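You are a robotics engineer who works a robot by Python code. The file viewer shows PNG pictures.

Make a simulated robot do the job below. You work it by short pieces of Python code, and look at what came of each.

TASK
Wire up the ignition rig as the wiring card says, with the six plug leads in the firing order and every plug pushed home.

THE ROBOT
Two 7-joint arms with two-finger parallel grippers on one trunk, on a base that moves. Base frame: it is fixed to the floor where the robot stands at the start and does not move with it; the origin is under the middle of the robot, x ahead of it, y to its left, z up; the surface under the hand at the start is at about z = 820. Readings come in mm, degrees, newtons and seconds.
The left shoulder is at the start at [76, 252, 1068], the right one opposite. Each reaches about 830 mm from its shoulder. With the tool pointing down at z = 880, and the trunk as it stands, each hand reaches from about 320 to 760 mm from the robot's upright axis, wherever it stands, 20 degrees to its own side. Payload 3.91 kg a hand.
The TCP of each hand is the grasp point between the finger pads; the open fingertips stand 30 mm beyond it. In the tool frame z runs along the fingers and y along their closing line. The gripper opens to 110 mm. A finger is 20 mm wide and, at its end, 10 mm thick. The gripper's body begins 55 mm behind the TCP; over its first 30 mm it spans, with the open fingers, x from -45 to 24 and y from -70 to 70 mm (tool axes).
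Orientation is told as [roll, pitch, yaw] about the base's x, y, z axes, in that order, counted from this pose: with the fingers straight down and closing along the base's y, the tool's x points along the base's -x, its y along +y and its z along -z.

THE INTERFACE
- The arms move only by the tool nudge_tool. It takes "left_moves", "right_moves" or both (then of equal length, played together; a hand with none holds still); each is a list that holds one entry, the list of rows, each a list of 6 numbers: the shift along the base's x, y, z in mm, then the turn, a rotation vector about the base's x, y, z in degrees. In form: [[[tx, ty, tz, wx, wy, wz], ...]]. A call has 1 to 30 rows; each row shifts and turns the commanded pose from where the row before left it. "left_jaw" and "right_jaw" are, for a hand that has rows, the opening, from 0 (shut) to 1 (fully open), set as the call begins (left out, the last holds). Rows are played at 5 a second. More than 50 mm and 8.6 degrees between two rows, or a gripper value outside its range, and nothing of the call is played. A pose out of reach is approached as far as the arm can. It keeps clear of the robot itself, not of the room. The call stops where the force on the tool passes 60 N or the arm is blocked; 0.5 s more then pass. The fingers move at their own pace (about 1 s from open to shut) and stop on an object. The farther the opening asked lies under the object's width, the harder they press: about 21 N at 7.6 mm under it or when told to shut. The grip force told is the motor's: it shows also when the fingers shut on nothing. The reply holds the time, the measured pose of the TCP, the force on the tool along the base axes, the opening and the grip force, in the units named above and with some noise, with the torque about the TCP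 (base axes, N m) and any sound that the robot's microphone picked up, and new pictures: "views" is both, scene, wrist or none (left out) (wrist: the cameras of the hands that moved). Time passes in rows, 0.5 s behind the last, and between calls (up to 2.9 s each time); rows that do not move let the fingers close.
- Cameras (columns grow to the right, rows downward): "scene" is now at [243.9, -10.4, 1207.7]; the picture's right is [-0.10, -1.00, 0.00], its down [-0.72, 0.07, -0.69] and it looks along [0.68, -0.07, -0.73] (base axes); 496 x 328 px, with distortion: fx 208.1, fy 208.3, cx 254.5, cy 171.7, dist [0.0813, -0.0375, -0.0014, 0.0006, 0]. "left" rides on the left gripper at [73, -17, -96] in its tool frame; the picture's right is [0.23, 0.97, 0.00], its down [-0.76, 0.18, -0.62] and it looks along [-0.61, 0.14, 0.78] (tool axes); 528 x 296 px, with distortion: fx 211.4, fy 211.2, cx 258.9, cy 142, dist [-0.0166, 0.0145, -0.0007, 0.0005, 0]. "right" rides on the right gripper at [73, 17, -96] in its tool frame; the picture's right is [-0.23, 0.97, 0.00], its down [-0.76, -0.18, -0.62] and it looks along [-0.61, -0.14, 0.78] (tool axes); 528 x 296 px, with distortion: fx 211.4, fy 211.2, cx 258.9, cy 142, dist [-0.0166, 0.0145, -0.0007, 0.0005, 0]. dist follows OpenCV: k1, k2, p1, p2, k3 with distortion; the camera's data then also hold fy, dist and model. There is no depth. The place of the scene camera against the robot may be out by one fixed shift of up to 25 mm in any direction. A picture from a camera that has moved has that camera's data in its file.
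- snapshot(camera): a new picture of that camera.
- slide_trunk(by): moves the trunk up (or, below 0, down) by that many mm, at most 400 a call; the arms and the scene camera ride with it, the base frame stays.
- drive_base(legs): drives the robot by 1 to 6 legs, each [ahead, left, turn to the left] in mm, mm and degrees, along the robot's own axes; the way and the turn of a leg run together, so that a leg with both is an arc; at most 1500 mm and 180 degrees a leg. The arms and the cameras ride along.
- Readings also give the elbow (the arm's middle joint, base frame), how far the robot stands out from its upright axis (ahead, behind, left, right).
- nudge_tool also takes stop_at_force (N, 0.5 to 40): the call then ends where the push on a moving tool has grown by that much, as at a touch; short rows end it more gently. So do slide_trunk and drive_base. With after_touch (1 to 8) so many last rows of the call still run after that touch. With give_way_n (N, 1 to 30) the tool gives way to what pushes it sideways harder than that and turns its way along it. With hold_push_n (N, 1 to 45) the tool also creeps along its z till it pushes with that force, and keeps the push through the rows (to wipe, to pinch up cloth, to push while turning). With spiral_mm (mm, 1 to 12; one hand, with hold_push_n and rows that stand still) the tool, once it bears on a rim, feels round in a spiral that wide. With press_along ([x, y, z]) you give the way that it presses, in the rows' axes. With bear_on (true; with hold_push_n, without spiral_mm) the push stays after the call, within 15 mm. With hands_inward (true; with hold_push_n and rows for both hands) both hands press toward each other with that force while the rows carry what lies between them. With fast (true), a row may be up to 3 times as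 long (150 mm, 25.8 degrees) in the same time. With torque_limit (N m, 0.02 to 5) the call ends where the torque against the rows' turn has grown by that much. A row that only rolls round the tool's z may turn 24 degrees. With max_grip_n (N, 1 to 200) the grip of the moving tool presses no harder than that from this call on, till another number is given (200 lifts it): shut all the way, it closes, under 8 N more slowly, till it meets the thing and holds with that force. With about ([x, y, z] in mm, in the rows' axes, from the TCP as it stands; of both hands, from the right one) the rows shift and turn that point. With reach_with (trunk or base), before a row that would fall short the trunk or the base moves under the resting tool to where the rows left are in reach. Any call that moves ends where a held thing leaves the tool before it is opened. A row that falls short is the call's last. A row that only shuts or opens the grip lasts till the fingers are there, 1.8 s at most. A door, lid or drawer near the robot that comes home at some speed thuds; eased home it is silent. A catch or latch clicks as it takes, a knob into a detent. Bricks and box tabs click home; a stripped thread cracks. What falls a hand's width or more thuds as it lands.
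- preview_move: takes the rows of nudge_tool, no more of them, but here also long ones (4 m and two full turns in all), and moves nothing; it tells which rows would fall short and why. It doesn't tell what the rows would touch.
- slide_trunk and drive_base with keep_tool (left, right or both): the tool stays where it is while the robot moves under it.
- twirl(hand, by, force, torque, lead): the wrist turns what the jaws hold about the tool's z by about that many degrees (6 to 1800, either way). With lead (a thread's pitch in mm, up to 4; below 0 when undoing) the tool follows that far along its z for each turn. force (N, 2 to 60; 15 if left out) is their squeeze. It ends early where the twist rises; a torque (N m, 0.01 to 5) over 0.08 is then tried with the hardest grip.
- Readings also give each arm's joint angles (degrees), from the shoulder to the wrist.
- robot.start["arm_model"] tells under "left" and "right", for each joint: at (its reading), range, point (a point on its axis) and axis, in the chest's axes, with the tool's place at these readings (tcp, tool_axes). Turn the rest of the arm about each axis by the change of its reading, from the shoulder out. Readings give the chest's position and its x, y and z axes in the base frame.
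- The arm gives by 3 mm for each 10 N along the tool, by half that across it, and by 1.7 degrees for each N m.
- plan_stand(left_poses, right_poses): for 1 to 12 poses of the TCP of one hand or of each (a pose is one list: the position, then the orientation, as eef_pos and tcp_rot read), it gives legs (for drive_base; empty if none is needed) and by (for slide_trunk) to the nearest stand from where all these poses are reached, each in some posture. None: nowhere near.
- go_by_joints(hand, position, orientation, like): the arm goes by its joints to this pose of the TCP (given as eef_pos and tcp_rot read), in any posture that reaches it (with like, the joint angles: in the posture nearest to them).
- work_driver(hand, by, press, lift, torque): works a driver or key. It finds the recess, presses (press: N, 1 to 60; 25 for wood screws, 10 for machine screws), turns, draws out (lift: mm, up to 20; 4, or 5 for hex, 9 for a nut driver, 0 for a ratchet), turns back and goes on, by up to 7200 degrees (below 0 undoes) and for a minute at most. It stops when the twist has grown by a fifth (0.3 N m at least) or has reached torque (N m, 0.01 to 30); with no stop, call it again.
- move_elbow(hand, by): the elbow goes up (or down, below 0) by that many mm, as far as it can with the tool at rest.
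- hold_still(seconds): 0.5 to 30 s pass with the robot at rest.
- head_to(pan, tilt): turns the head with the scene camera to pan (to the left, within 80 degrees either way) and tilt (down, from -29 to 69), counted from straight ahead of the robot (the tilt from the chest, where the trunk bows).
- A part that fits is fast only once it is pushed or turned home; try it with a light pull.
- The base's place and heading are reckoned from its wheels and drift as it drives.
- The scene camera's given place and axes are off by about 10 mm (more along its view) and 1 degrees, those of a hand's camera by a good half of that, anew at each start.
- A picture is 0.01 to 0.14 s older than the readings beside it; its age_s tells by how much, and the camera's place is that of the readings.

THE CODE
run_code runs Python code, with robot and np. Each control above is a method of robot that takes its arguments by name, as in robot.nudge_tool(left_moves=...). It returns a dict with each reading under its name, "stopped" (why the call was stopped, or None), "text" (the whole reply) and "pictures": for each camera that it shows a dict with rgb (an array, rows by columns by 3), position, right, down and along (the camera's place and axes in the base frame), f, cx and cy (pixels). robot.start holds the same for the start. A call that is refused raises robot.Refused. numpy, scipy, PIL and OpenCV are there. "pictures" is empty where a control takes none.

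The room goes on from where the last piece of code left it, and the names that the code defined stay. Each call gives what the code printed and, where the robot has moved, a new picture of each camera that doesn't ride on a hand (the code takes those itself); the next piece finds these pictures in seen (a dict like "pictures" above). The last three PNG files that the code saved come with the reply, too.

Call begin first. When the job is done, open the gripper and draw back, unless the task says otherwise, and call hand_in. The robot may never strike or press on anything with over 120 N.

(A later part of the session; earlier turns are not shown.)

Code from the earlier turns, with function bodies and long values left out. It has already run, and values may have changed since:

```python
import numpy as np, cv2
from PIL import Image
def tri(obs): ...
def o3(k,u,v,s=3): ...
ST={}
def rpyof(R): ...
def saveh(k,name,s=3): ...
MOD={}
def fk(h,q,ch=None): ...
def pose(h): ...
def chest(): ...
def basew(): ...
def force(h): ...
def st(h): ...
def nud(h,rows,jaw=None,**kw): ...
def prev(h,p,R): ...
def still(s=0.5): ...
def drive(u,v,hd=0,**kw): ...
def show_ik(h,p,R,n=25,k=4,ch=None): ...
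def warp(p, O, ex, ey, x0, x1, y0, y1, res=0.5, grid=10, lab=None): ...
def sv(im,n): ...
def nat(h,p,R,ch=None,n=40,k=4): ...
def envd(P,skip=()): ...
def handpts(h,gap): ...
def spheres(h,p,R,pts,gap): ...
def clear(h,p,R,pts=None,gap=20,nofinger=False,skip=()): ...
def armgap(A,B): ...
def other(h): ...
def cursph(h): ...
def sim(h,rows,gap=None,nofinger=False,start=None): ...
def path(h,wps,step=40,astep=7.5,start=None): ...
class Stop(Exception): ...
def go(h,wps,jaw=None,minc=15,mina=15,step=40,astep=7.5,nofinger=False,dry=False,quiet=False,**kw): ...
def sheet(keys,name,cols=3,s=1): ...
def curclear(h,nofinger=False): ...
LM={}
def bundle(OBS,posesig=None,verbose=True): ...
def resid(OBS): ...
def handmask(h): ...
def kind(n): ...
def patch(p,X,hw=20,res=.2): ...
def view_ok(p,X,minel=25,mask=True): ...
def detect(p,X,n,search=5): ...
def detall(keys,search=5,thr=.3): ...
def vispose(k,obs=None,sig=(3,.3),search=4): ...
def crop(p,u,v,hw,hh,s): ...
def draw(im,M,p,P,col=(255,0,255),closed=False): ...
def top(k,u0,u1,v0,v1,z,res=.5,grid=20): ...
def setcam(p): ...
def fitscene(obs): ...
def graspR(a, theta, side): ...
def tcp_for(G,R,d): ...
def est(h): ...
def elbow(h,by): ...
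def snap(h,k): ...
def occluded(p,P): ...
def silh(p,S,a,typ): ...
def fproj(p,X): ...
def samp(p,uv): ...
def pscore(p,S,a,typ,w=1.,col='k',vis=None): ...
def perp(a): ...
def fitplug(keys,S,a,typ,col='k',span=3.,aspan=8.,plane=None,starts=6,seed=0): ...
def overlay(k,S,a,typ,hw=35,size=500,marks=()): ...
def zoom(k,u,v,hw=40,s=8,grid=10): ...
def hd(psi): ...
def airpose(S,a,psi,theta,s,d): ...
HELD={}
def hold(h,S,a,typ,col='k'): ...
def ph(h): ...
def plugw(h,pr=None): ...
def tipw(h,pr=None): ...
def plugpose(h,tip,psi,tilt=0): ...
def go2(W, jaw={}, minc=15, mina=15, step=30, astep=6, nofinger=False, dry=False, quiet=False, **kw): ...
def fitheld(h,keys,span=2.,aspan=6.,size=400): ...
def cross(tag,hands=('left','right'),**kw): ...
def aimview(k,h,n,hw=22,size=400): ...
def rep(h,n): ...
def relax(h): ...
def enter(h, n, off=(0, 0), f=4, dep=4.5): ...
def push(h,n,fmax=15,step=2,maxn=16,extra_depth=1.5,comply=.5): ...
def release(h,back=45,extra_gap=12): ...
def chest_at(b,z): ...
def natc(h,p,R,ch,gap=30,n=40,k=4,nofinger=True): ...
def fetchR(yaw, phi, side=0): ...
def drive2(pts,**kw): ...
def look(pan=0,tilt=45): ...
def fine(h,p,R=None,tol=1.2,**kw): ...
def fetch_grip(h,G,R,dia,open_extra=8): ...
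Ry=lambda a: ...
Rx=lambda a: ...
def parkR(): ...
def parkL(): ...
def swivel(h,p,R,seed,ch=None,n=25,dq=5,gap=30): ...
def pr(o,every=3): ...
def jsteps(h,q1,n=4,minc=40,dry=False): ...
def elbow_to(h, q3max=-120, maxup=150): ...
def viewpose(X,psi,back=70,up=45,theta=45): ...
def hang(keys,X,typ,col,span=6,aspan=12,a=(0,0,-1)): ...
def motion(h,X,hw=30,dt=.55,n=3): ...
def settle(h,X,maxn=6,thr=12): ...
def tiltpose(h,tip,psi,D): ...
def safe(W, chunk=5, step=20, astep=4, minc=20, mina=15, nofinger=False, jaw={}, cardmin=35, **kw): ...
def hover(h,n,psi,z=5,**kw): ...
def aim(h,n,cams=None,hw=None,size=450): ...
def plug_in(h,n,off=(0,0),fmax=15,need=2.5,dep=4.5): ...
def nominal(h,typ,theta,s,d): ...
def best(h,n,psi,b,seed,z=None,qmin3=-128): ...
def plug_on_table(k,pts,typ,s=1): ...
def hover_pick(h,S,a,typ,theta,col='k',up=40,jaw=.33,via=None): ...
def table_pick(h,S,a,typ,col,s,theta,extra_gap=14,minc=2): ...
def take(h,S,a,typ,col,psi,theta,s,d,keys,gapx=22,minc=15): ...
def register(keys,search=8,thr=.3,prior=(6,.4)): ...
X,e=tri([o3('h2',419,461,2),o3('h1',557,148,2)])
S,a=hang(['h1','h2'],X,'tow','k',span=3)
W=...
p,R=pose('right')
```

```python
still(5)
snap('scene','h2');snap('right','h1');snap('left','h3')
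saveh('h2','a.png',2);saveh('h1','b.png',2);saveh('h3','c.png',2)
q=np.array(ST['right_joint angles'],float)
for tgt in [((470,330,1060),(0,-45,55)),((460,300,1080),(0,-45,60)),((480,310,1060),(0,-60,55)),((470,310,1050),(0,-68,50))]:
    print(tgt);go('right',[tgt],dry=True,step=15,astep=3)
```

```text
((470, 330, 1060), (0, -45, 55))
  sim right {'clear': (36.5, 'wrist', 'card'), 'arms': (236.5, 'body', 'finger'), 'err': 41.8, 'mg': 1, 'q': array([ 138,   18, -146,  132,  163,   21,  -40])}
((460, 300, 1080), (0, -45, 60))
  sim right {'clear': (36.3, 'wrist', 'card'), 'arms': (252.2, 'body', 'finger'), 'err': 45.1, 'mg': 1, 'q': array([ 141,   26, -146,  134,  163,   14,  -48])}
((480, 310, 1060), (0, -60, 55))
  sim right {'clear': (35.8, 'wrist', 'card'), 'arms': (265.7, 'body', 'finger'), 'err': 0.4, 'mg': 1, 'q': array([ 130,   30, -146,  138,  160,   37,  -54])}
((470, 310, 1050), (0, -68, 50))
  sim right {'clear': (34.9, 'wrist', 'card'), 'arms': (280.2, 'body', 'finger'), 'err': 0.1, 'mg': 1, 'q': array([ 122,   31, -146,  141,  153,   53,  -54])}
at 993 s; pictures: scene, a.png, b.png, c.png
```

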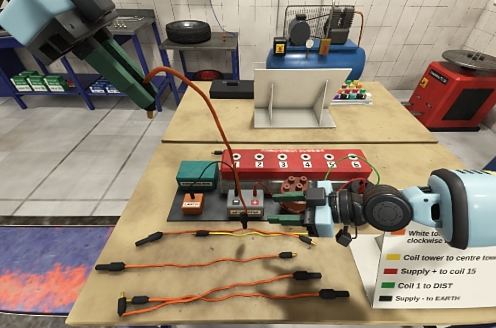

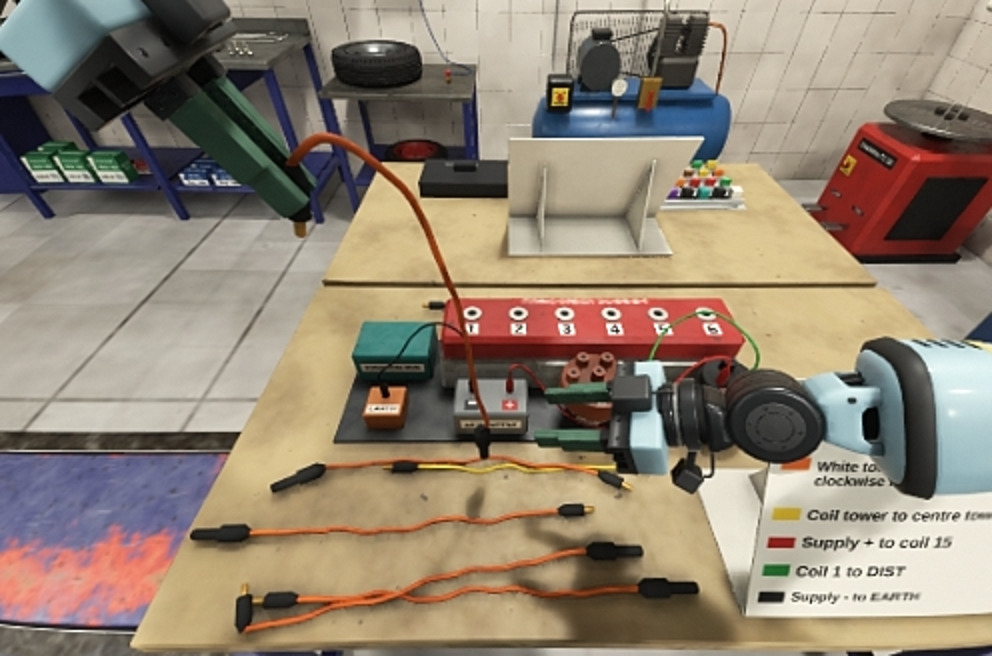

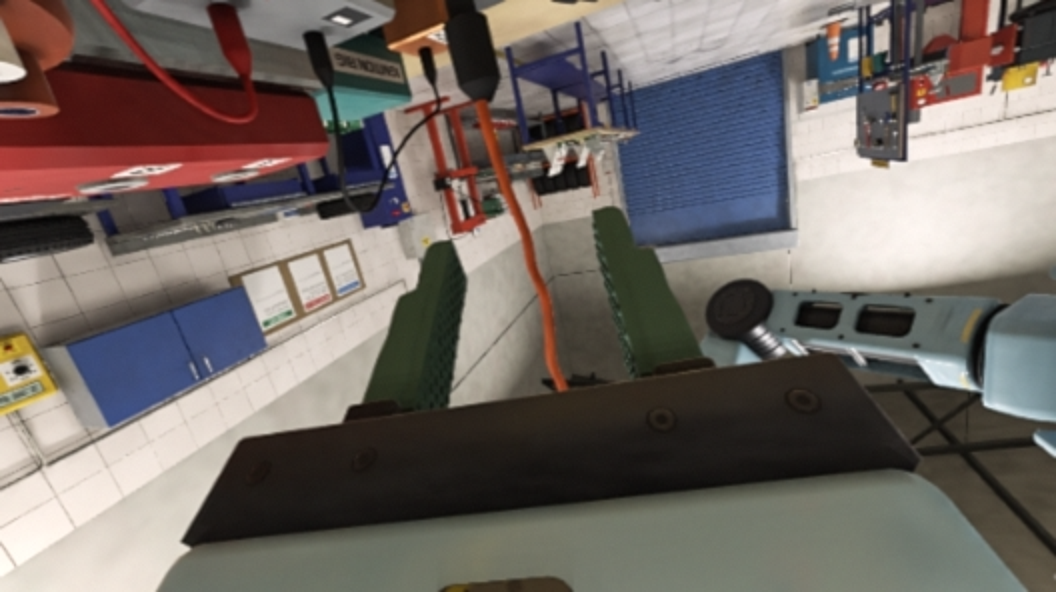

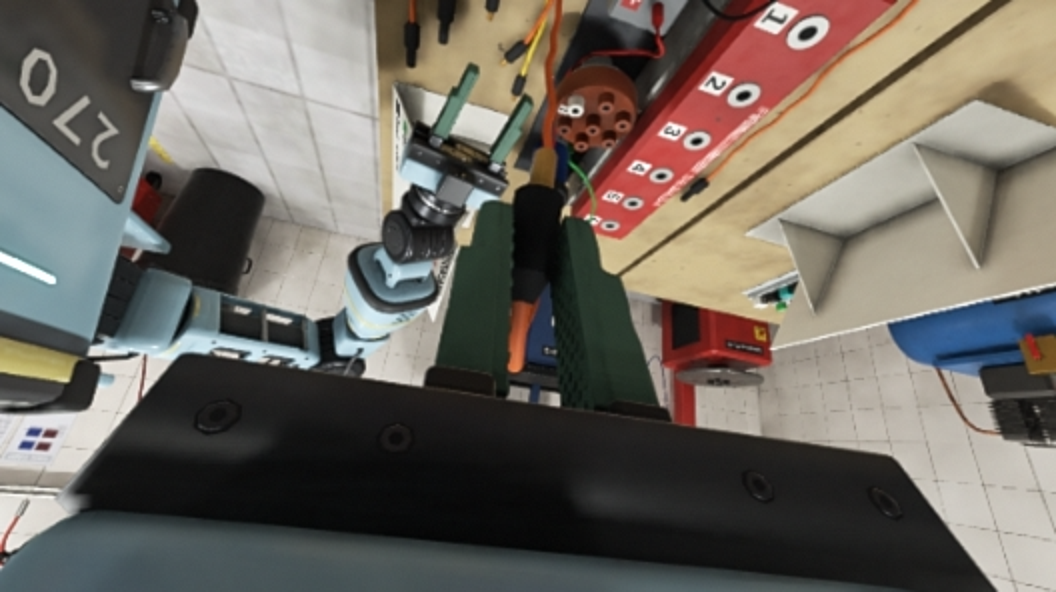

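```python
X=tri([o3('h2',482,438,2),o3('h1',470,45,2)]);print(X)
X=X[0] if isinstance(X,tuple) else X
for psi in (65,80,95):
    p,R=airpose(np.array([505,395,950.]),np.array([0,0,-1.]),psi,42,19,7);print(psi,p)
    natc('right',p,R,None,k=6)
print(MOD['right']['rng'])
print(fk('right',ST['right_joint angles'])[2])
```

```text
(array([540.4, 411. , 925.7]), [2.4, 2.4])
65 [498.5 381.1 986.1]
   right 25 [94, 30, -106, 119, 49, -40, 41] elbow [ 419.  -31. 1207.] (62.7, 'fore', 'card')
   right 25 [105, 26, -119, 119, 44, -32, 55] elbow [ 431.  -11. 1263.] (81.9, 'fore', 'card')
   right 25 [41, 18, -47, 119, 42, -80, -2] elbow [304.  33. 982.] (56.4, 'fore', 'card')
   right 22 [28, 2, -31, 119, 32, -93, -19] elbow [250. 117. 940.] (81.1, 'upper', 'table')
   right 25 [101, 28, -114, 119, -134, 35, -131] elbow [ 427.  -20. 1242.] (73.7, 'fore', 'card')
   right 25 [49, 24, -56, 119, 46, -74, 6] elbow [ 330.    3. 1013.] (50.9, 'fore', 'card')
80 [502.3 379.8 986.1]
   right 24 [36, 9, -34, 113, 49, -91, -27] elbow [288.  80. 961.] (56.9, 'fore', 'card')
   right 31 [43, 17, -44, 113, 55, -82, -20] elbow [314.  36. 987.] (42.7, 'fore', 'card')
   right 31 [70, 32, -77, 113, 68, -54, -4] elbow [ 383.  -37. 1106.] (33.4, 'fore', 'card')
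   right 31 [59, 28, -64, 113, 64, -64, -9] elbow [ 360.  -21. 1059.] (32.9, 'fore', 'card')
   right 31 [60, 29, -65, 113, 65, -64, -9] elbow [ 361.  -22. 1060.] (32.7, 'fore', 'card')
   right 16 [31, 0, -26, 113, 42, -99, -35] elbow [264. 128. 947.] (78.7, 'upper', 'table')
95 [506.3 379.7 986.1]
   right 17 [114, 21, -130, 105, -43, 17, 126] elbow [ 436.   16. 1307.] (77.0, 'fore', 'card')
   right 29 [47, 16, -43, 106, 67, -86, -36] elbow [ 332.   41. 1000.] (26.6, 'fore', 'card')
   right 15 [38, 4, -28, 105, 55, -100, -44] elbow [298. 108. 965.] (52.0, 'fore', 'card')
   right 21 [41, 9, -35, 105, 61, -94, -40] elbow [313.  77. 978.] (37.9, 'fore', 'card')
   right 38 [59, 25, -60, 106, 77, -70, -31] elbow [ 366.   -6. 1055.] (17.0, 'fore', 'card')
   right 39 [67, 29, -70, 105, 82, -62, -30] elbow [ 381.  -21. 1089.] (15.8, 'fore', 'card')
[[ -66.  170.]
 [ -23.  147.]
 [-147.  147.]
 [   2.  144.]
 [-164.  164.]
 [-115.  115.]
 [-172.  172.]]
[[ 123.   186.  1249.1]
 [ 122.2  116.  1249.1]
 [ 185.6   38.9 1246. ]
 [ 353.9 -123.5 1225. ]
 [ 404.8  -46.2 1180.5]
 [ 455.9  141.  1102.8]
 [ 469.   190.1 1081.8]]
at 993 s; pictures: none, as the robot has not moved
```

```python
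q0=np.array(ST['right_joint angles'],float)
for dq in ([0,0,0,0,0,-20,0],[0,-5,0,0,-15,-25,20],[0,-10,0,0,-35,-30,45]):
    p,R,pts,_=fk('right',q0+dq);print(dq,p,rpyof(R),clear('right',p,R,pts,50,False))
```

```text
[0, 0, 0, 0, 0, -20, 0] [459.7 289.  983.7] [  8.8 -50.6  77.2] (24.3, 'wrist', 'card')
[0, -5, 0, 0, -15, -25, 20] [452.2 302.9 966.6] [ 10.6 -43.1  74.9] (38.2, 'fore', 'card')
[0, -10, 0, 0, -35, -30, 45] [462.5 315.6 953.6] [  6.7 -37.5  71.3] (51.0, 'fore', 'card')
at 993 s; pictures: none, as the robot has not moved
```

```python
go('left',[((480,545,1335),(0,-30,-85))],step=6,astep=3)
q0=np.array(ST['right_joint angles'],float)
for dq in ([0,0,0,0,0,-10,0],[2,0,-2,0,-5,-20,5],[5,-5,-5,0,-20,-25,22]):
    p,R,pts,_=fk('right',q0+dq);print(p,rpyof(R),clear('right',p,R,pts,50,False))
    go('right',[(p,R)],step=12,astep=3,minc=15)
print(curclear('right'))
```

```text
left pos [ 479.6  544.6 1334.8] rot [ -0.1 -29.9 -84.6] F [ 0.1 -0.5 -1.4] gap 15.4 gf 21.2 q [ 104   46  -47  108  117 -103  -10] stopped None
[ 480.8  302.3 1005.5] [  5.  -59.1  75.4] (24.3, 'wrist', 'card')
right pos [ 480.4  302.7 1006.8] rot [  4.6 -59.2  75.9] F [ 1.1  0.7 -0.3] gap 49.8 gf 0.2 q [  97   50 -114  122  106  -11  -33] stopped None
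[466.4 280.8 980. ] [  6.4 -48.6  77.7] (22.6, 'wrist', 'card')
right pos [465.8 279.3 978.7] rot [  6.3 -48.9  77.5] F [-0.9 -0.2  0.5] gap 49.8 gf 0.2 q [ 102   49 -121  121  103  -18  -29] stopped None
[466.3 284.3 965.4] [  3.  -39.9  80.4] (39.0, 'fore', 'card')
right pos [466.  286.5 964.5] rot [  3.6 -39.6  79.9] F [ 0.2 -0.3  0.2] gap 49.8 gf 0.1 q [ 107   42 -125  122   87  -22   -9] stopped None
(38.9, 'fore', 'card')
at 1001 s; pictures: scene
```

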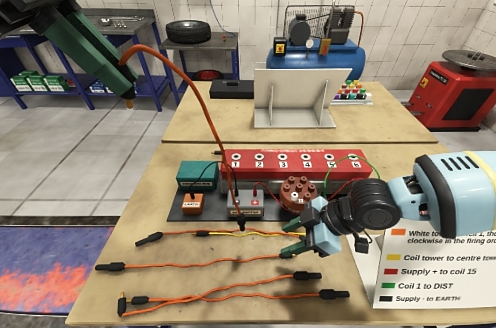

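```python
X=np.array([515,416,955.])
p,R=viewpose(X,65,theta=42);print(p)
go('right',[(p,R)],jaw=.4,step=15,astep=4,minc=20);print(curclear('right'))
settle('right',X)
snap('scene','h2');snap('right','h1')
saveh('h2','a.png',2);saveh('h1','b.png',2)
```

```text
[ 478.7  338.1 1016. ]
right pos [ 480.   337.4 1015.2] rot [ -0.1 -42.   65.1] F [-0.1  0.4  0.3] gap 43.6 gf 0.0 q [ 101   39 -109  128   52  -39   40] stopped None
(89.0, 'fore', 'card')
  motion [10.5, 6.8] 2
at 1017 s; pictures: scene, a.png, b.png
```

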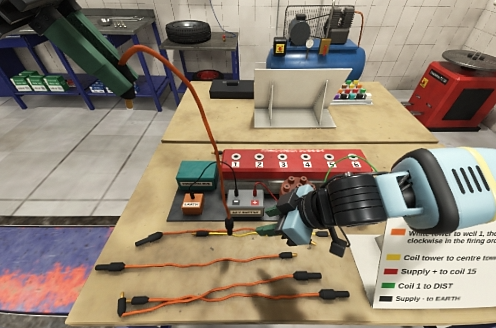

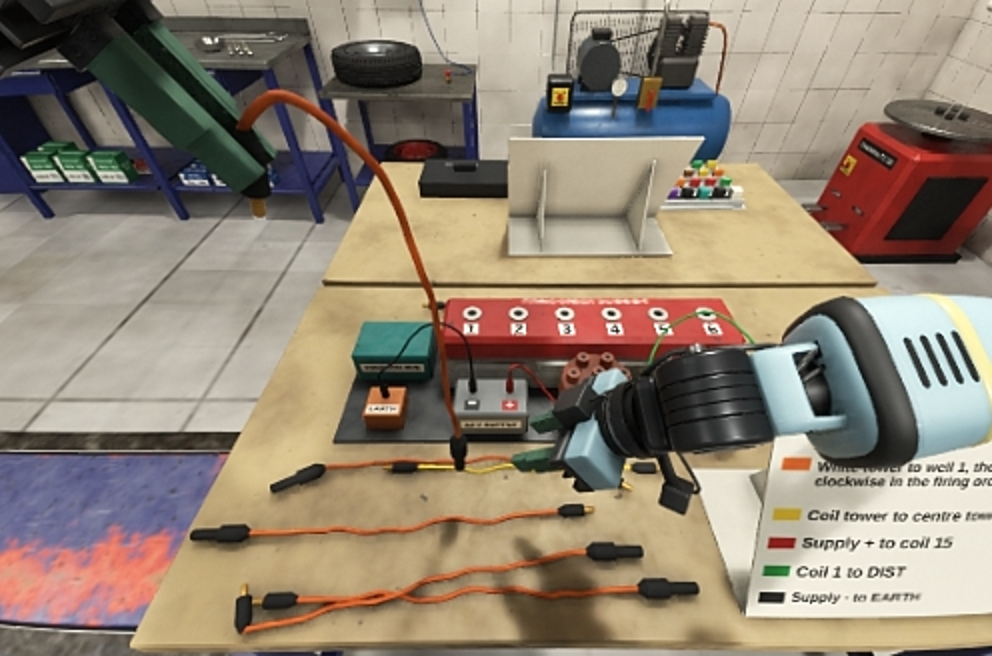

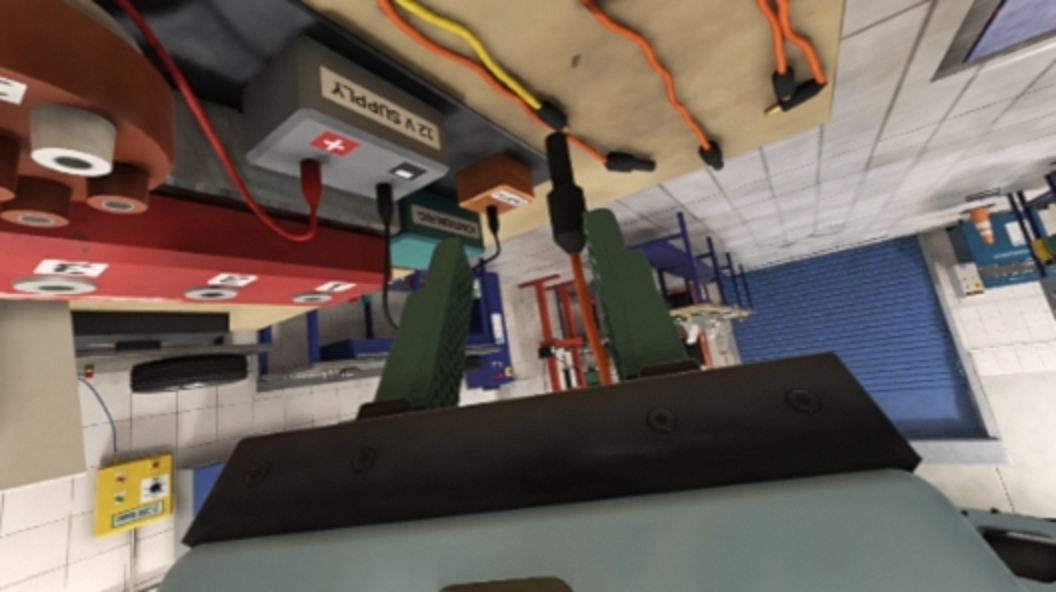

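```python
X,e=tri([o3('h2',458,444,2),o3('h1',567,208,2)]);print(X,e)
S,a=hang(['h1','h2'],X,'boot','k',span=3)
```

```text
[509.9 440.  952.3] [2.3, 2.3]
  plug S [507.5 439.9 941.3] a [0.004, 0.033, -0.999]
at 1017 s; pictures: a.png
```

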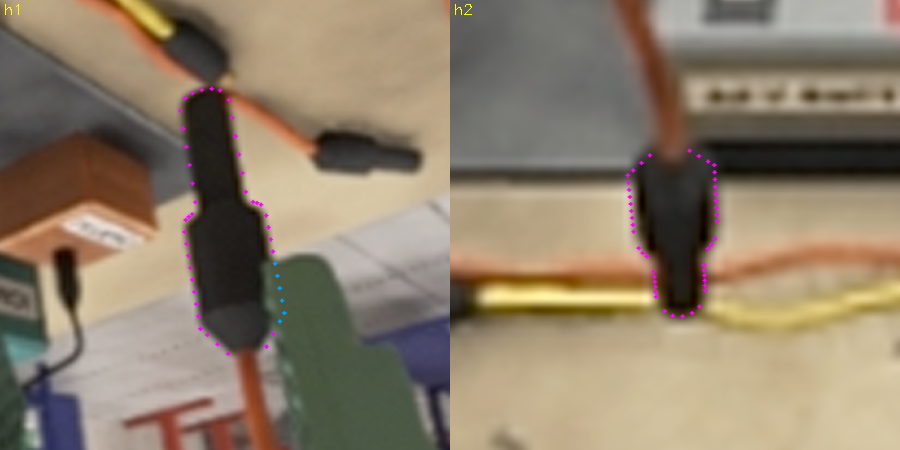

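```python
take('right',S,a,'boot','k',65,42,19,7,['h1','h2'],minc=20)
snap('right','aR');saveh('aR','c.png',2)
```

```text
plug S [507.8 440.1 940.8] a [-0.004, 0.03, -1.0]
right pos [501.4 425.4 975.5] rot [  1.8 -43.3  63.5] F [ 0.1 -0.2 -0.1] gap 20.7 gf 21.3 q [  92   23 -106  114   46  -39   45] stopped None
  held right boot S [11.9  0.  36.2] theta 41.8
at 1023 s; pictures: scene, a.png, b.png, c.png
```

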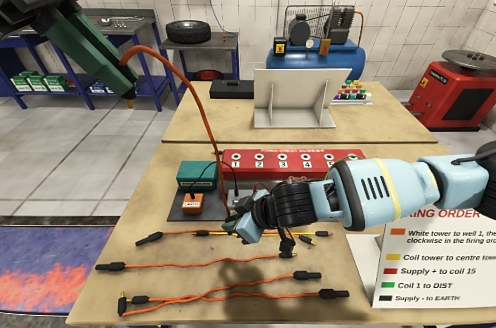

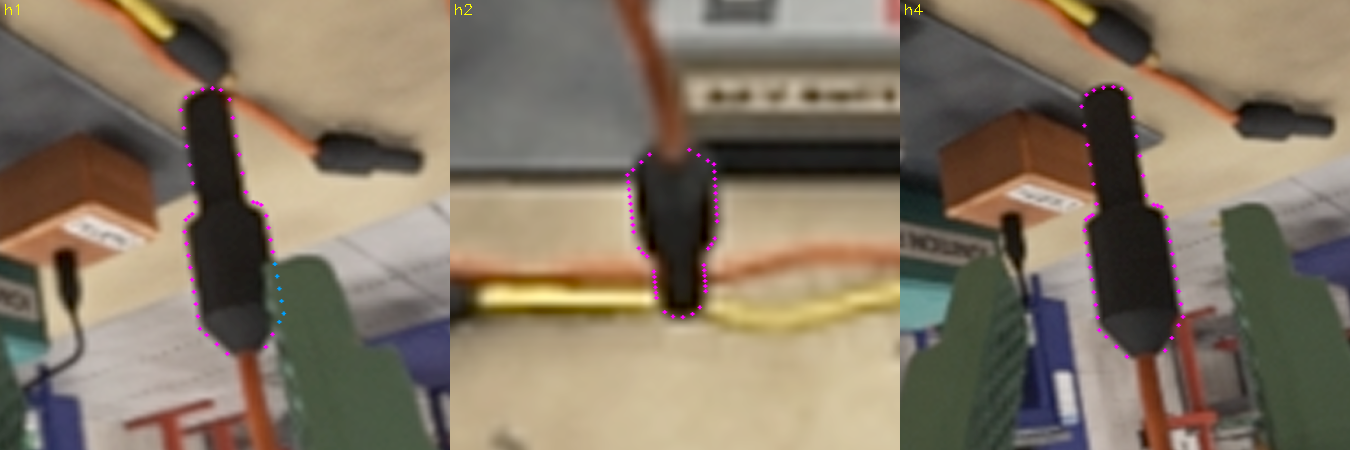

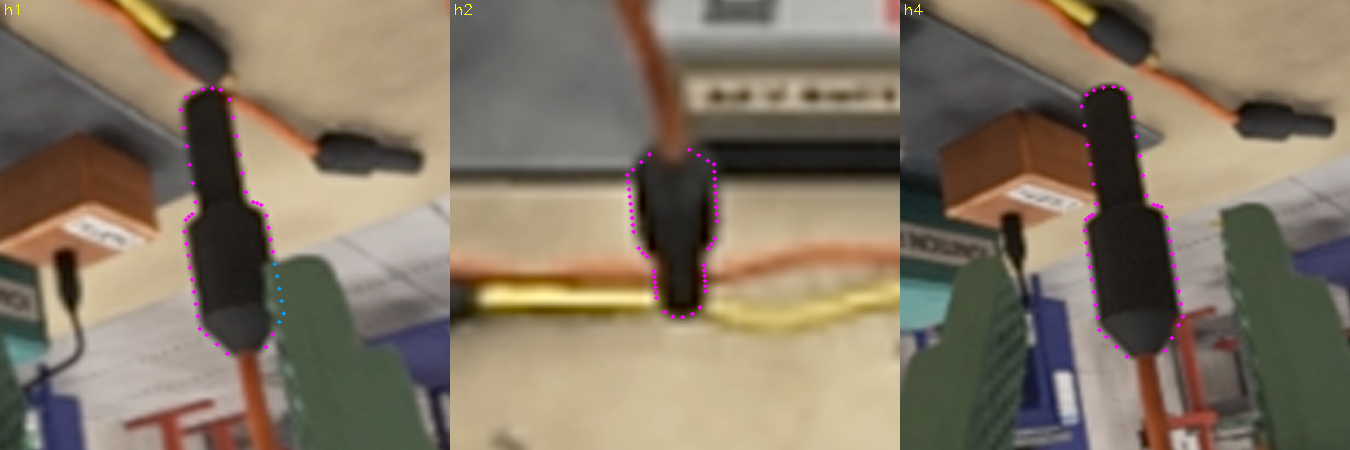

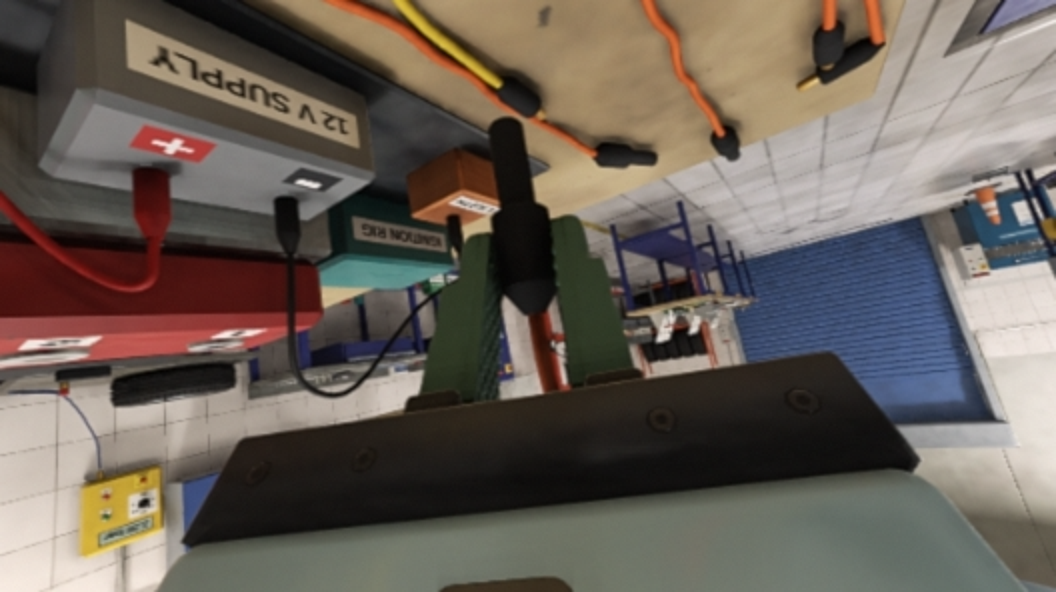

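```python
safe([{'left':((500,560,1200),(0,-38,-70)),'right':plugpose('right',(515,425,950),58)},
      {'left':plugpose('left',(540,510,990),-45),'right':plugpose('right',(540,410,975),45)}],step=25,astep=5,chunk=8)
cross('x0',span=3)
snap('scene','s');saveh('s','b.png',2)
```

```text
left pos [ 525.9  521.9 1041.5] rot [ -0.2 -42.  -44.7] F [-0.2  0.5 -0.4] gap 15.4 gf 21.0 q [ 61  57 -60 132  55 -62  26] stopped None
      (125.2, 'body', 'blackarch')
right pos [ 530.   399.1 1044.3] rot [  0.3 -41.9  44.7] F [0.1 0.5 0. ] gap 20.7 gf 21.4 q [ 97  24 -99 119  46 -58  63] stopped None
      (93.9, 'fore', 'card')
  held left tow S [11.9  0.  38.1] theta 43.3
  held right boot S [11.5  0.  34.3] theta 40.5
at 1027 s; pictures: scene, a.png, b.png
```

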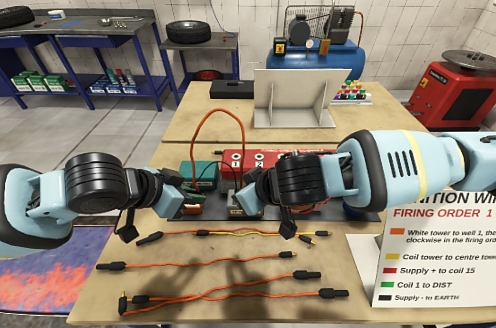

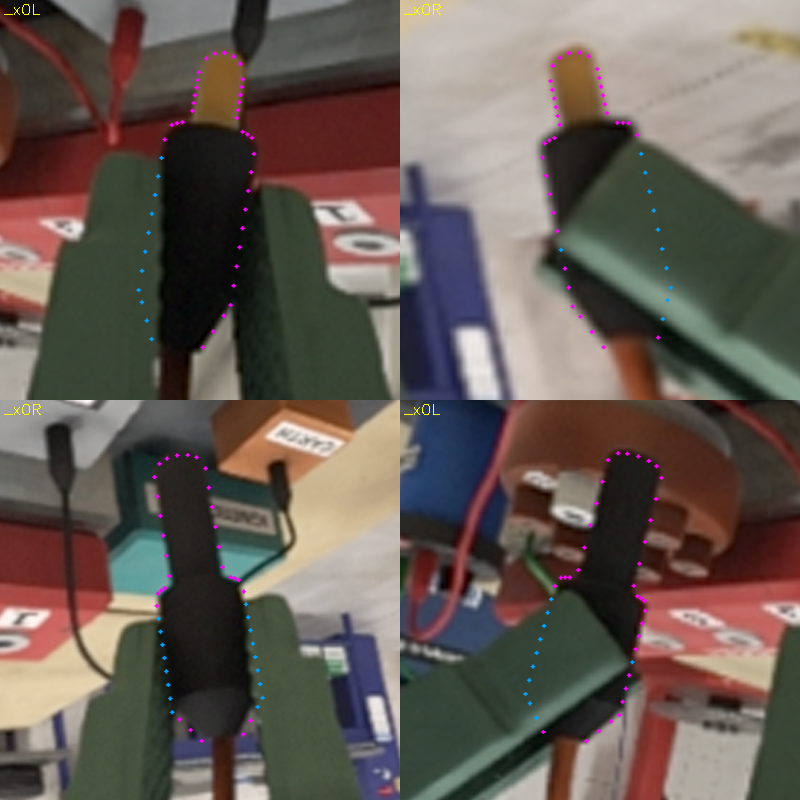

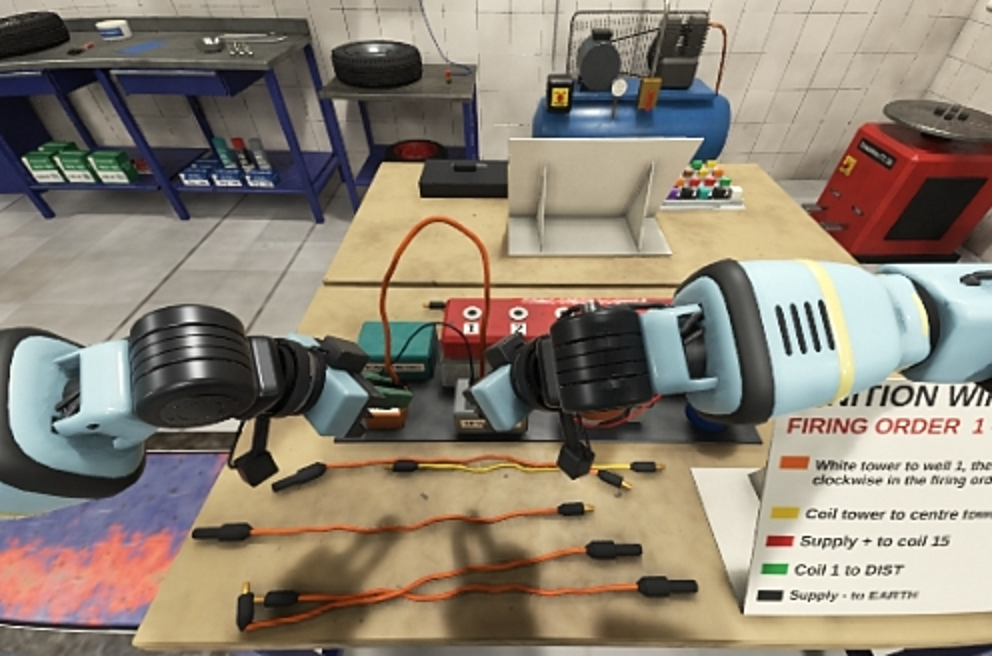

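```python
qL=np.array(ST['left_joint angles'],float);qR=np.array(ST['right_joint angles'],float)
for b in [(160,205),(220,150),(250,120),(250,200)]:
    for psi in (-15,-35):best('left','T6',psi,b,qL)
    for psi in (60,80,100):best('right','W6',psi,b,qR)
    print()
```

```text
left T6 -15 (160, 205) 31 [51, 14, -55, 106, 11, -84, 45] [ 398.  513. 1008.] (4.6, 'body', 'greenarch')
left T6 -35 (160, 205) 32 [40, 9, -37, 106, 21, -80, 10] [358. 493. 973.] (28.2, 'body', 'greenarch')
right W6 60 (160, 205) 61 [80, 38, -75, 75, 94, -51, -33] [ 438. -231. 1154.] (-1.0, 'body', 'greenarch')
right W6 80 (160, 205) 50 [85, 32, -80, 58, 114, -62, -66] [ 463. -199. 1169.] (11.0, 'body', 'greenarch')
right W6 100 (160, 205) 26 [90, 18, -91, 28, 130, -81, -97] [ 496. -121. 1188.] (26.6, 'body', 'greenarch')

left T6 -15 (220, 150) 21 [110, 25, -126, 123, 29, -64, 109] [ 548.  520. 1277.] (4.6, 'body', 'greenarch')
left T6 -35 (220, 150) 22 [106, 36, -122, 122, 27, -46, 84] [ 522.  575. 1259.] (28.2, 'body', 'greenarch')
right W6 60 (220, 150) 51 [80, 41, -81, 93, 82, -46, -13] [ 490. -298. 1158.] (-1.0, 'body', 'greenarch')
right W6 80 (220, 150) 58 [83, 37, -83, 80, 106, -53, -49] [ 506. -280. 1167.] (11.0, 'body', 'greenarch')
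right W6 100 (220, 150) 41 [89, 30, -90, 64, 123, -66, -78] [ 533. -242. 1186.] (26.6, 'body', 'greenarch')

left T6 -15 (250, 120) 13 [108, 31, -126, 131, 24, -68, 108] [ 563.  524. 1268.] (4.6, 'body', 'greenarch')
left T6 -35 (250, 120) 15 [109, 41, -127, 129, 22, -47, 87] [ 534.  572. 1267.] (28.2, 'body', 'greenarch')
right W6 60 (250, 120) 44 [81, 41, -84, 100, 75, -45, -2] [ 523. -326. 1161.] (-1.0, 'body', 'greenarch')
right W6 80 (250, 120) 56 [86, 38, -88, 88, 103, -48, -40] [ 537. -313. 1175.] (11.0, 'body', 'greenarch')
right W6 100 (250, 120) 46 [87, 32, -88, 74, 118, -62, -69] [ 556. -281. 1178.] (26.6, 'body', 'greenarch')

left T6 -15 (250, 200) 21 [109, 15, -124, 123, 31, -71, 115] [ 594.  513. 1278.] (4.6, 'body', 'greenarch')
left T6 -35 (250, 200) 20 [110, 24, -126, 124, 24, -52, 98] [ 580.  564. 1280.] (28.2, 'body', 'greenarch')
right W6 60 (250, 200) 44 [76, 50, -77, 100, 83, -47, -16] [ 481. -289. 1156.] (-1.0, 'body', 'greenarch')
right W6 80 (250, 200) 56 [80, 47, -80, 88, 106, -54, -50] [ 501. -274. 1165.] (11.0, 'body', 'greenarch')
right W6 100 (250, 200) 43 [87, 40, -87, 74, 121, -67, -77] [ 532. -242. 1183.] (26.6, 'body', 'greenarch')
at 1027 s; pictures: none, as the robot has not moved
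```

```python
def drivecheck(u,v):
    b=basew();w=(1e9,)
    for t in np.linspace(0,1,13):
        d=np.array([(u-b[0])*t,(v-b[1])*t,0])
        for h in('left','right'):
            p,R=pose(h);pts=fk(h,ST[h+'_joint angles'])[2]
            w=min(w,clear(h,p+d,R,pts+d,ST[h+'_finger_gap'],False)+(h,))
    print('  drive clear',w);return w[0]
def goto(u,v,minc=35,reg=True):
    if drivecheck(u,v)<minc:raise Stop('drive clearance')
    drive2([(u,v)])
    if reg:still();snap('scene','s');register(['s'],search=10)
safe([{'left':plugpose('left',(540,520,1085),-35),'right':plugpose('right',(560,350,1085),60)}],step=25,astep=5,chunk=8)
goto(220,170)
saveh('s','a.png',2)
```

```text
left pos [ 527.2  528.1 1136.4] rot [  0.7 -43.3 -35.4] F [-0.4 -0.6 -0.7] gap 15.4 gf 21.0 q [ 73  55 -54 136  60 -77  40] stopped None
      (200.2, 'body', 'blackarch')
right pos [ 554.3  339.2 1156.2] rot [  0.5 -40.6  59.9] F [ 0.3  0.2 -0.1] gap 20.7 gf 21.7 q [111  37 -94 116  84 -50  23] stopped None
      (155.8, 'cam', 'card')
  drive clear (80.1, 'cam', 'card', 'right')
base [225.5 168.3  -0.2] None
register [-0.14, -0.88, 1.55] n {'s': 6} pic corr [[-0.0, 0.1, 0.0]] base [224.6 169.8  -0.3]
at 1032 s; pictures: scene, a.png
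```

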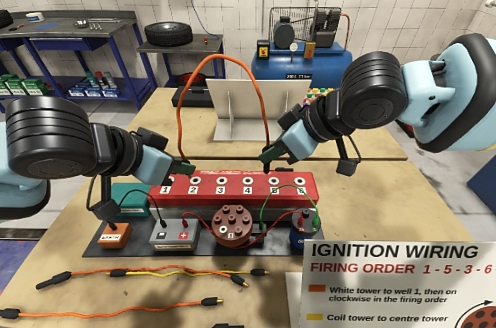

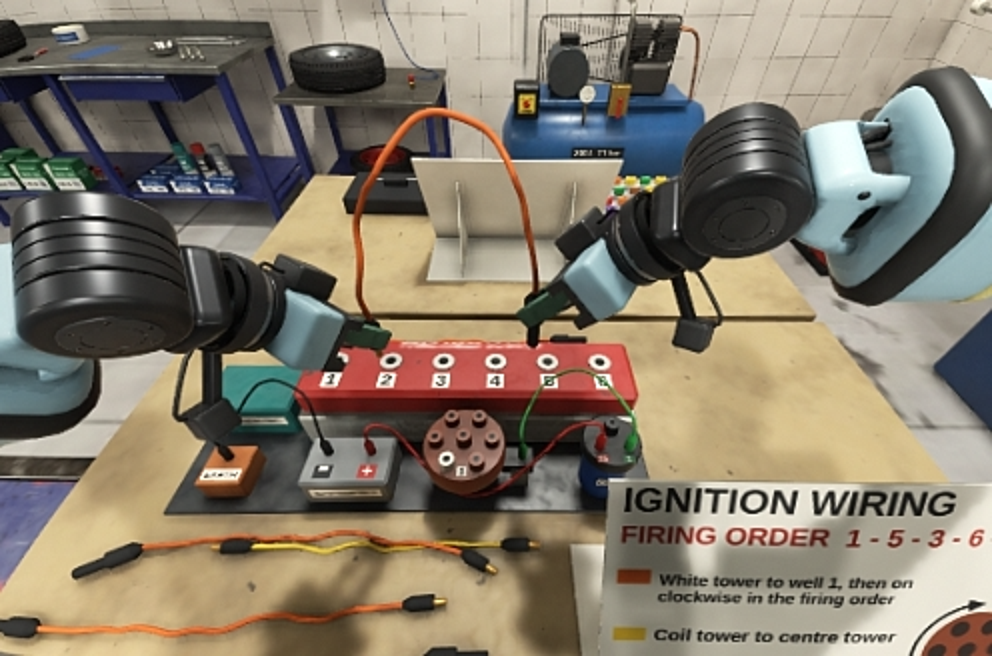

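```python
safe([{'left':plugpose('left',LM['T6']+[0,20,110],-35),'right':plugpose('right',LM['W6']+[0,0,115],90)},
      {'left':plugpose('left',LM['T6']+[0,0,40],-35),'right':plugpose('right',LM['W6']+[0,0,30],95)}],step=25,astep=5,chunk=6)
still();snap('scene','s');snap('left','aL');snap('right','aR');register(['aR','aL','s'],search=4)
saveh('s','a.png',2);saveh('aL','b.png',2);saveh('aR','c.png',2)
```

```text
right pos [ 778.1   27.2 1133.3] rot [ -0.2 -40.8  89.8] F [-0.7 -0.1 -0.6] gap 20.9 gf 20.9 q [ 110   37 -103   76  135  -63  -62] stopped None
   elbow [ 515.9 -260.1 1294.1] (96.8, 'finger', 'greenarch')
left pos [ 664.7  232.  1030.3] rot [  0.1 -43.6 -34.8] F [ 0.  -0.4 -0.6] gap 15.4 gf 20.8 q [ 64  36 -66 126  36 -75  45] stopped None
      (60.5, 'body', 'greenarch')
right pos [ 773.8   26.8 1045.8] rot [  0.2 -40.4  95.2] F [0.4 0.3 0. ] gap 20.9 gf 21.7 q [ 102   35 -104   72  135  -61  -74] stopped None
      (64.0, 'body', 'greenarch')
register [-0.05, -0.21, 0.68] n {'aR': 0, 'aL': 6, 's': 4} pic corr [[0.0, 0.0, 0.0], [-0.0, 0.0, 0.7], [0.2, -0.2, -0.0]] base [224.4 170.5  -0.4]
at 1039 s; pictures: scene, a.png, b.png, c.png
```

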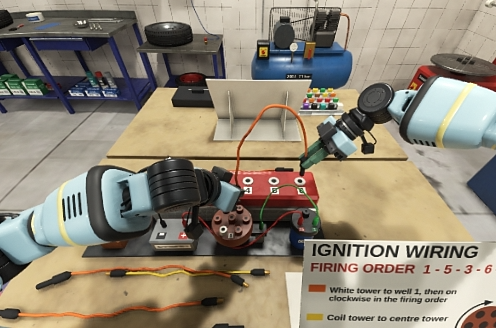

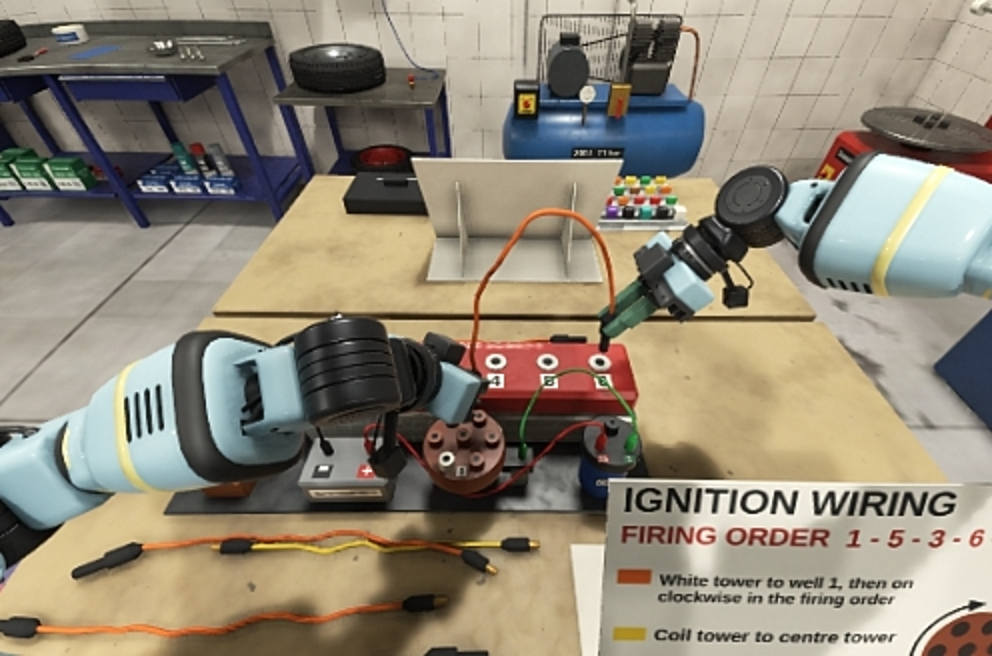

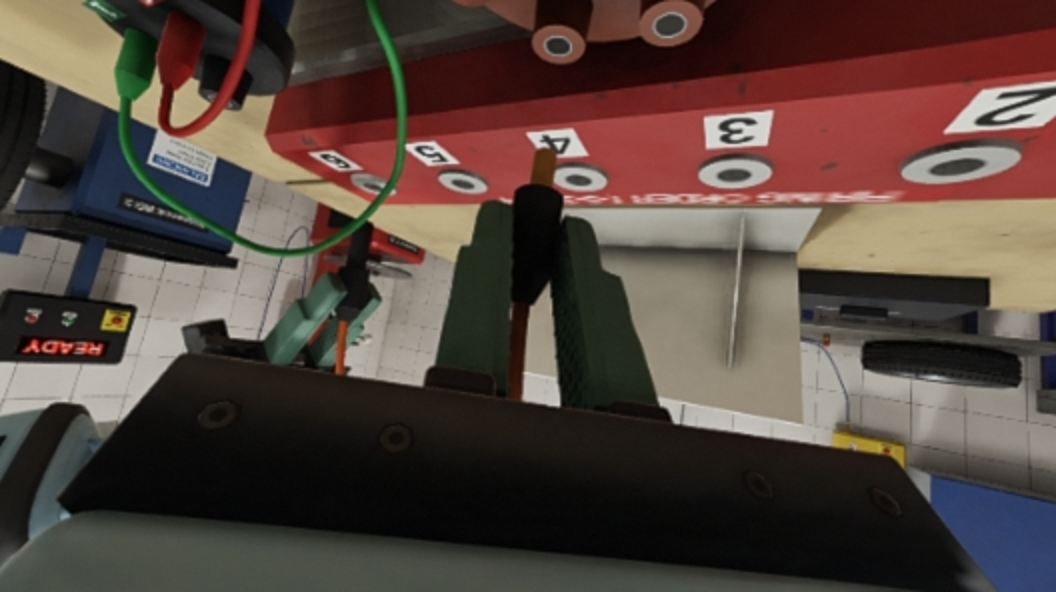

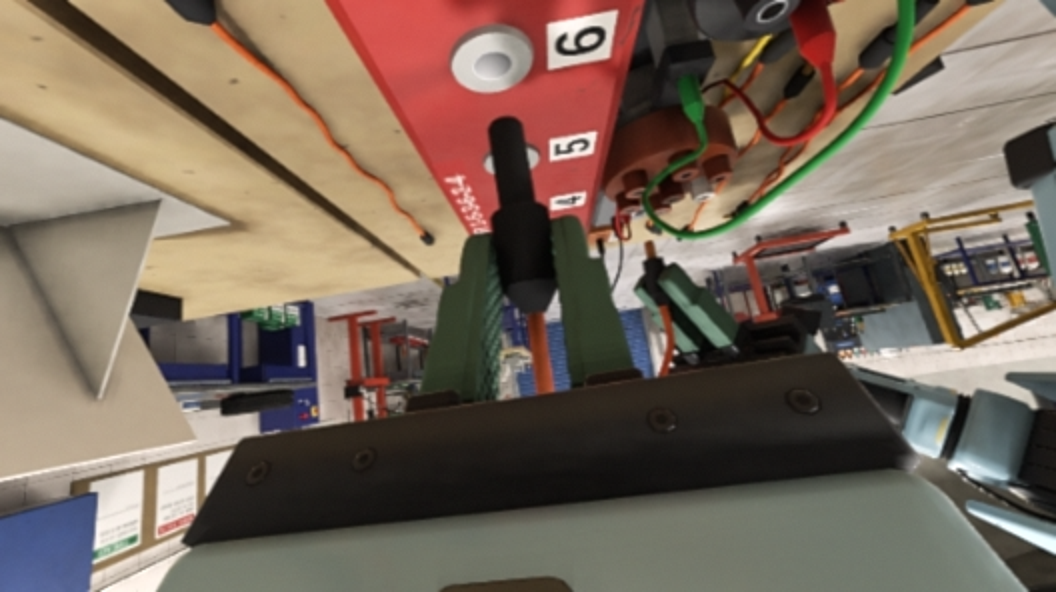

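```python
hover('right','W6',95);aim('right','W6');Image.open('a.png').save('b.png')
hover('left','T6',-35);aim('left','T6')
register(['aR','aL','aS'],search=3)
```

```text
right pos [ 775.2   25.1 1021.8] rot [ -0.  -40.4  95.1] F [ 0.1  0.  -1.5] gap 20.9 gf 20.8 q [  99   34 -104   70  134  -60  -75] stopped None
      (50.0, 'body', 'greenarch')
   own pic: tip- W6 [-0.7 -0.4  6. ] F [-0.  -0.3 -0.3]
left pos [664.6 228.4 998.6] rot [ -0.4 -43.1 -35.2] F [-0.5  0.2 -0.6] gap 15.4 gf 21.2 q [ 62  36 -69 123  33 -71  45] stopped None
      (35.0, 'body', 'greenarch')
   own pic: tip- T6 [-0.3 -0.6  5.7] F [-1.2  0.2 -0.2]
register [-0.06, 0.4, 0.25] n {'aR': 1, 'aL': 4, 'aS': 3} pic corr [[-0.1, -0.3, -0.3], [0.1, 0.3, -0.4], [0.1, -0.1, -0.2]] base [224.8 170.7  -0.4]
at 1044 s; pictures: scene, b.png, a.png
```

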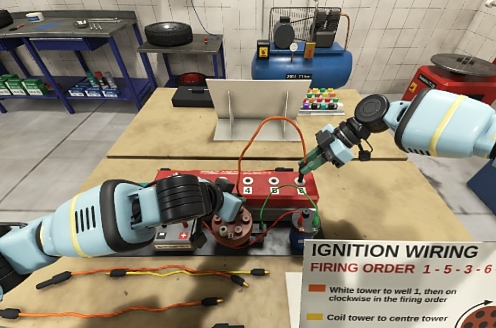

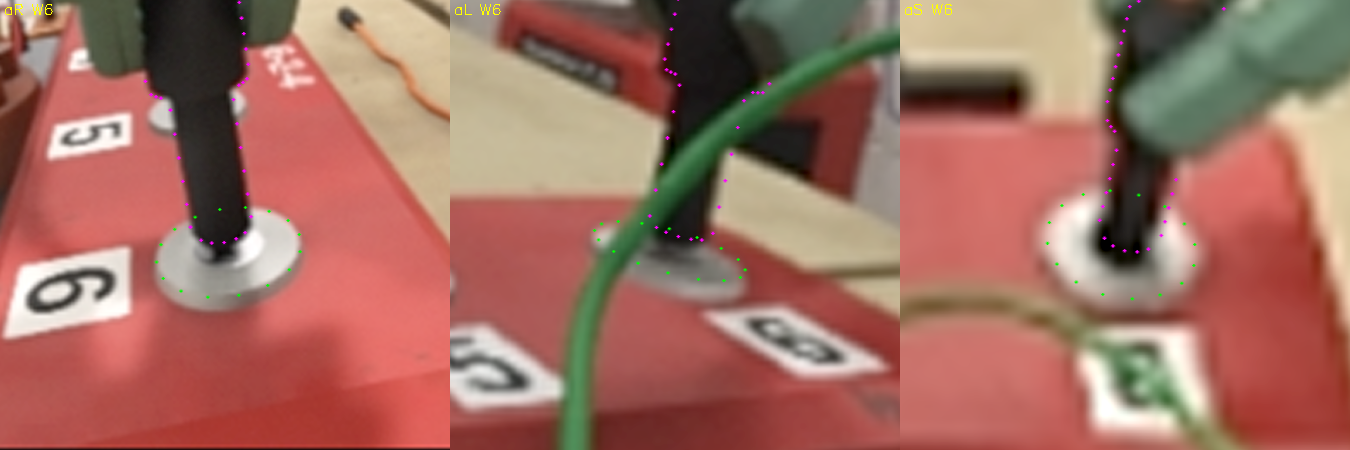

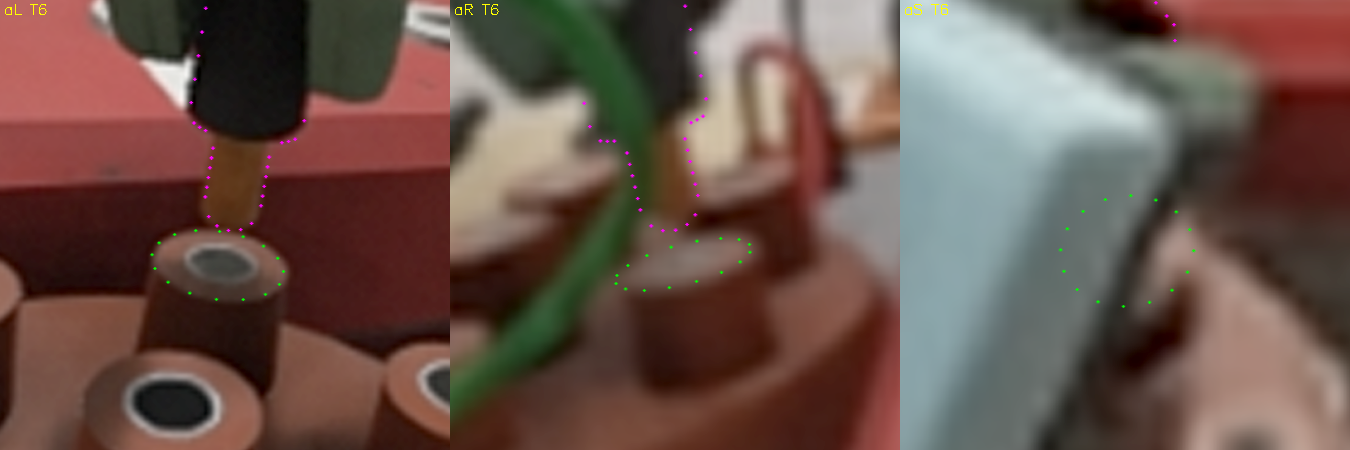

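```python
d=enter('right','W6',(0,-.7),dep=8)
aim('right','W6')
```

```text
tip- W6 [ 1.2 -0.   1.5] F [0.4 0.3 0. ] gap 20.9
   >> stopped in row 6 (right hand): the force on the tool changed by as much as was asked; the commanded pose now lies on the row's line, as far along as the tool got
   tip- W6 [ 0.8 -0.9 -0.6] F [ 0.1 -0.4 -0.3] gap 20.9
   own pic: tip- W6 [ 0.9 -0.3 -0.1] F [ 0.1 -0.4 -0.3]
at 1047 s; pictures: scene, a.png
```

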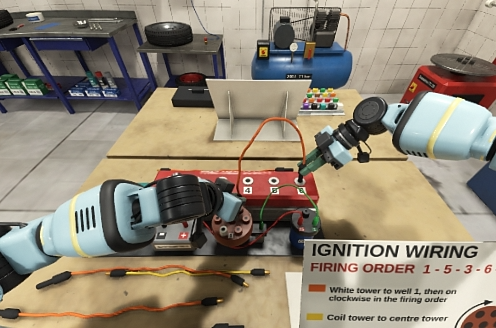

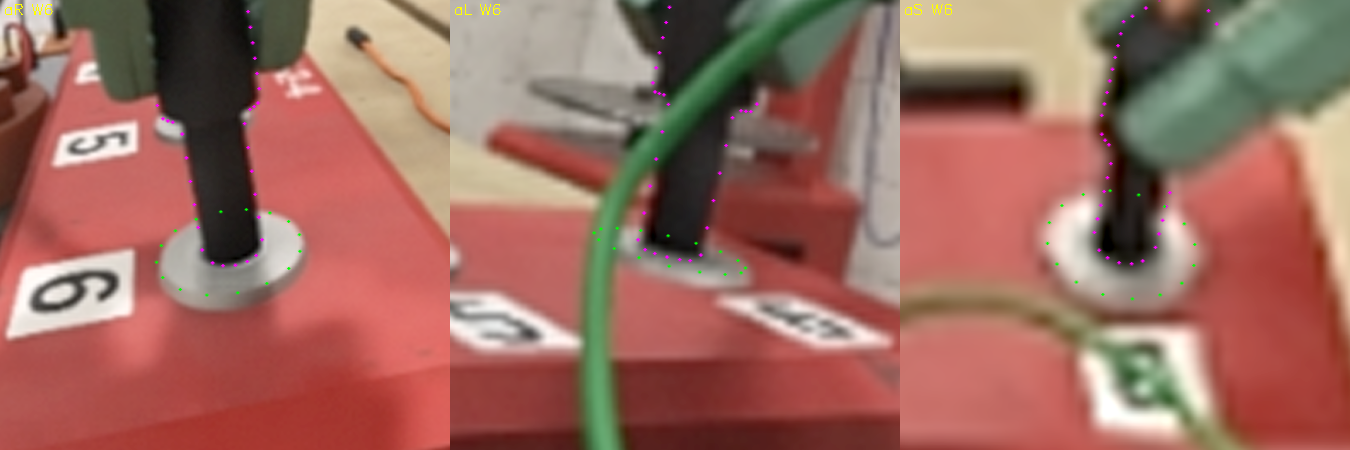

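```python
for i in range(6):
    r=nud('right',[[-.1,0,-1,0,0,0]]+[[0]*6]*3);d=rep('right','W6')
    if np.linalg.norm(force('right'))>7:break
aim('right','W6')
```

```text
tip- W6 [-0.  -0.3 -1.7] F [ 0.6 -0.4 -0.1] gap 20.9
   tip- W6 [-0.  -0.4 -1.7] F [ 0.2 -0.   0.1] gap 20.9
   tip- W6 [ 0.1 -0.4 -4. ] F [ 0.4  0.2 -0.1] gap 20.9
   tip- W6 [-0.2 -0.6 -4.5] F [-0.3  1.4  0.9] gap 20.9
   tip- W6 [-0.1 -0.3 -6.1] F [-0.5  1.8  1.5] gap 20.9
   tip- W6 [ 0.4 -0.9 -7.3] F [ 0.4  0.9 -0.1] gap 20.9
   own pic: tip- W6 [ 0.3 -0.  -6.9] F [ 0.4  0.9 -0.1]
at 1053 s; pictures: scene, a.png
```

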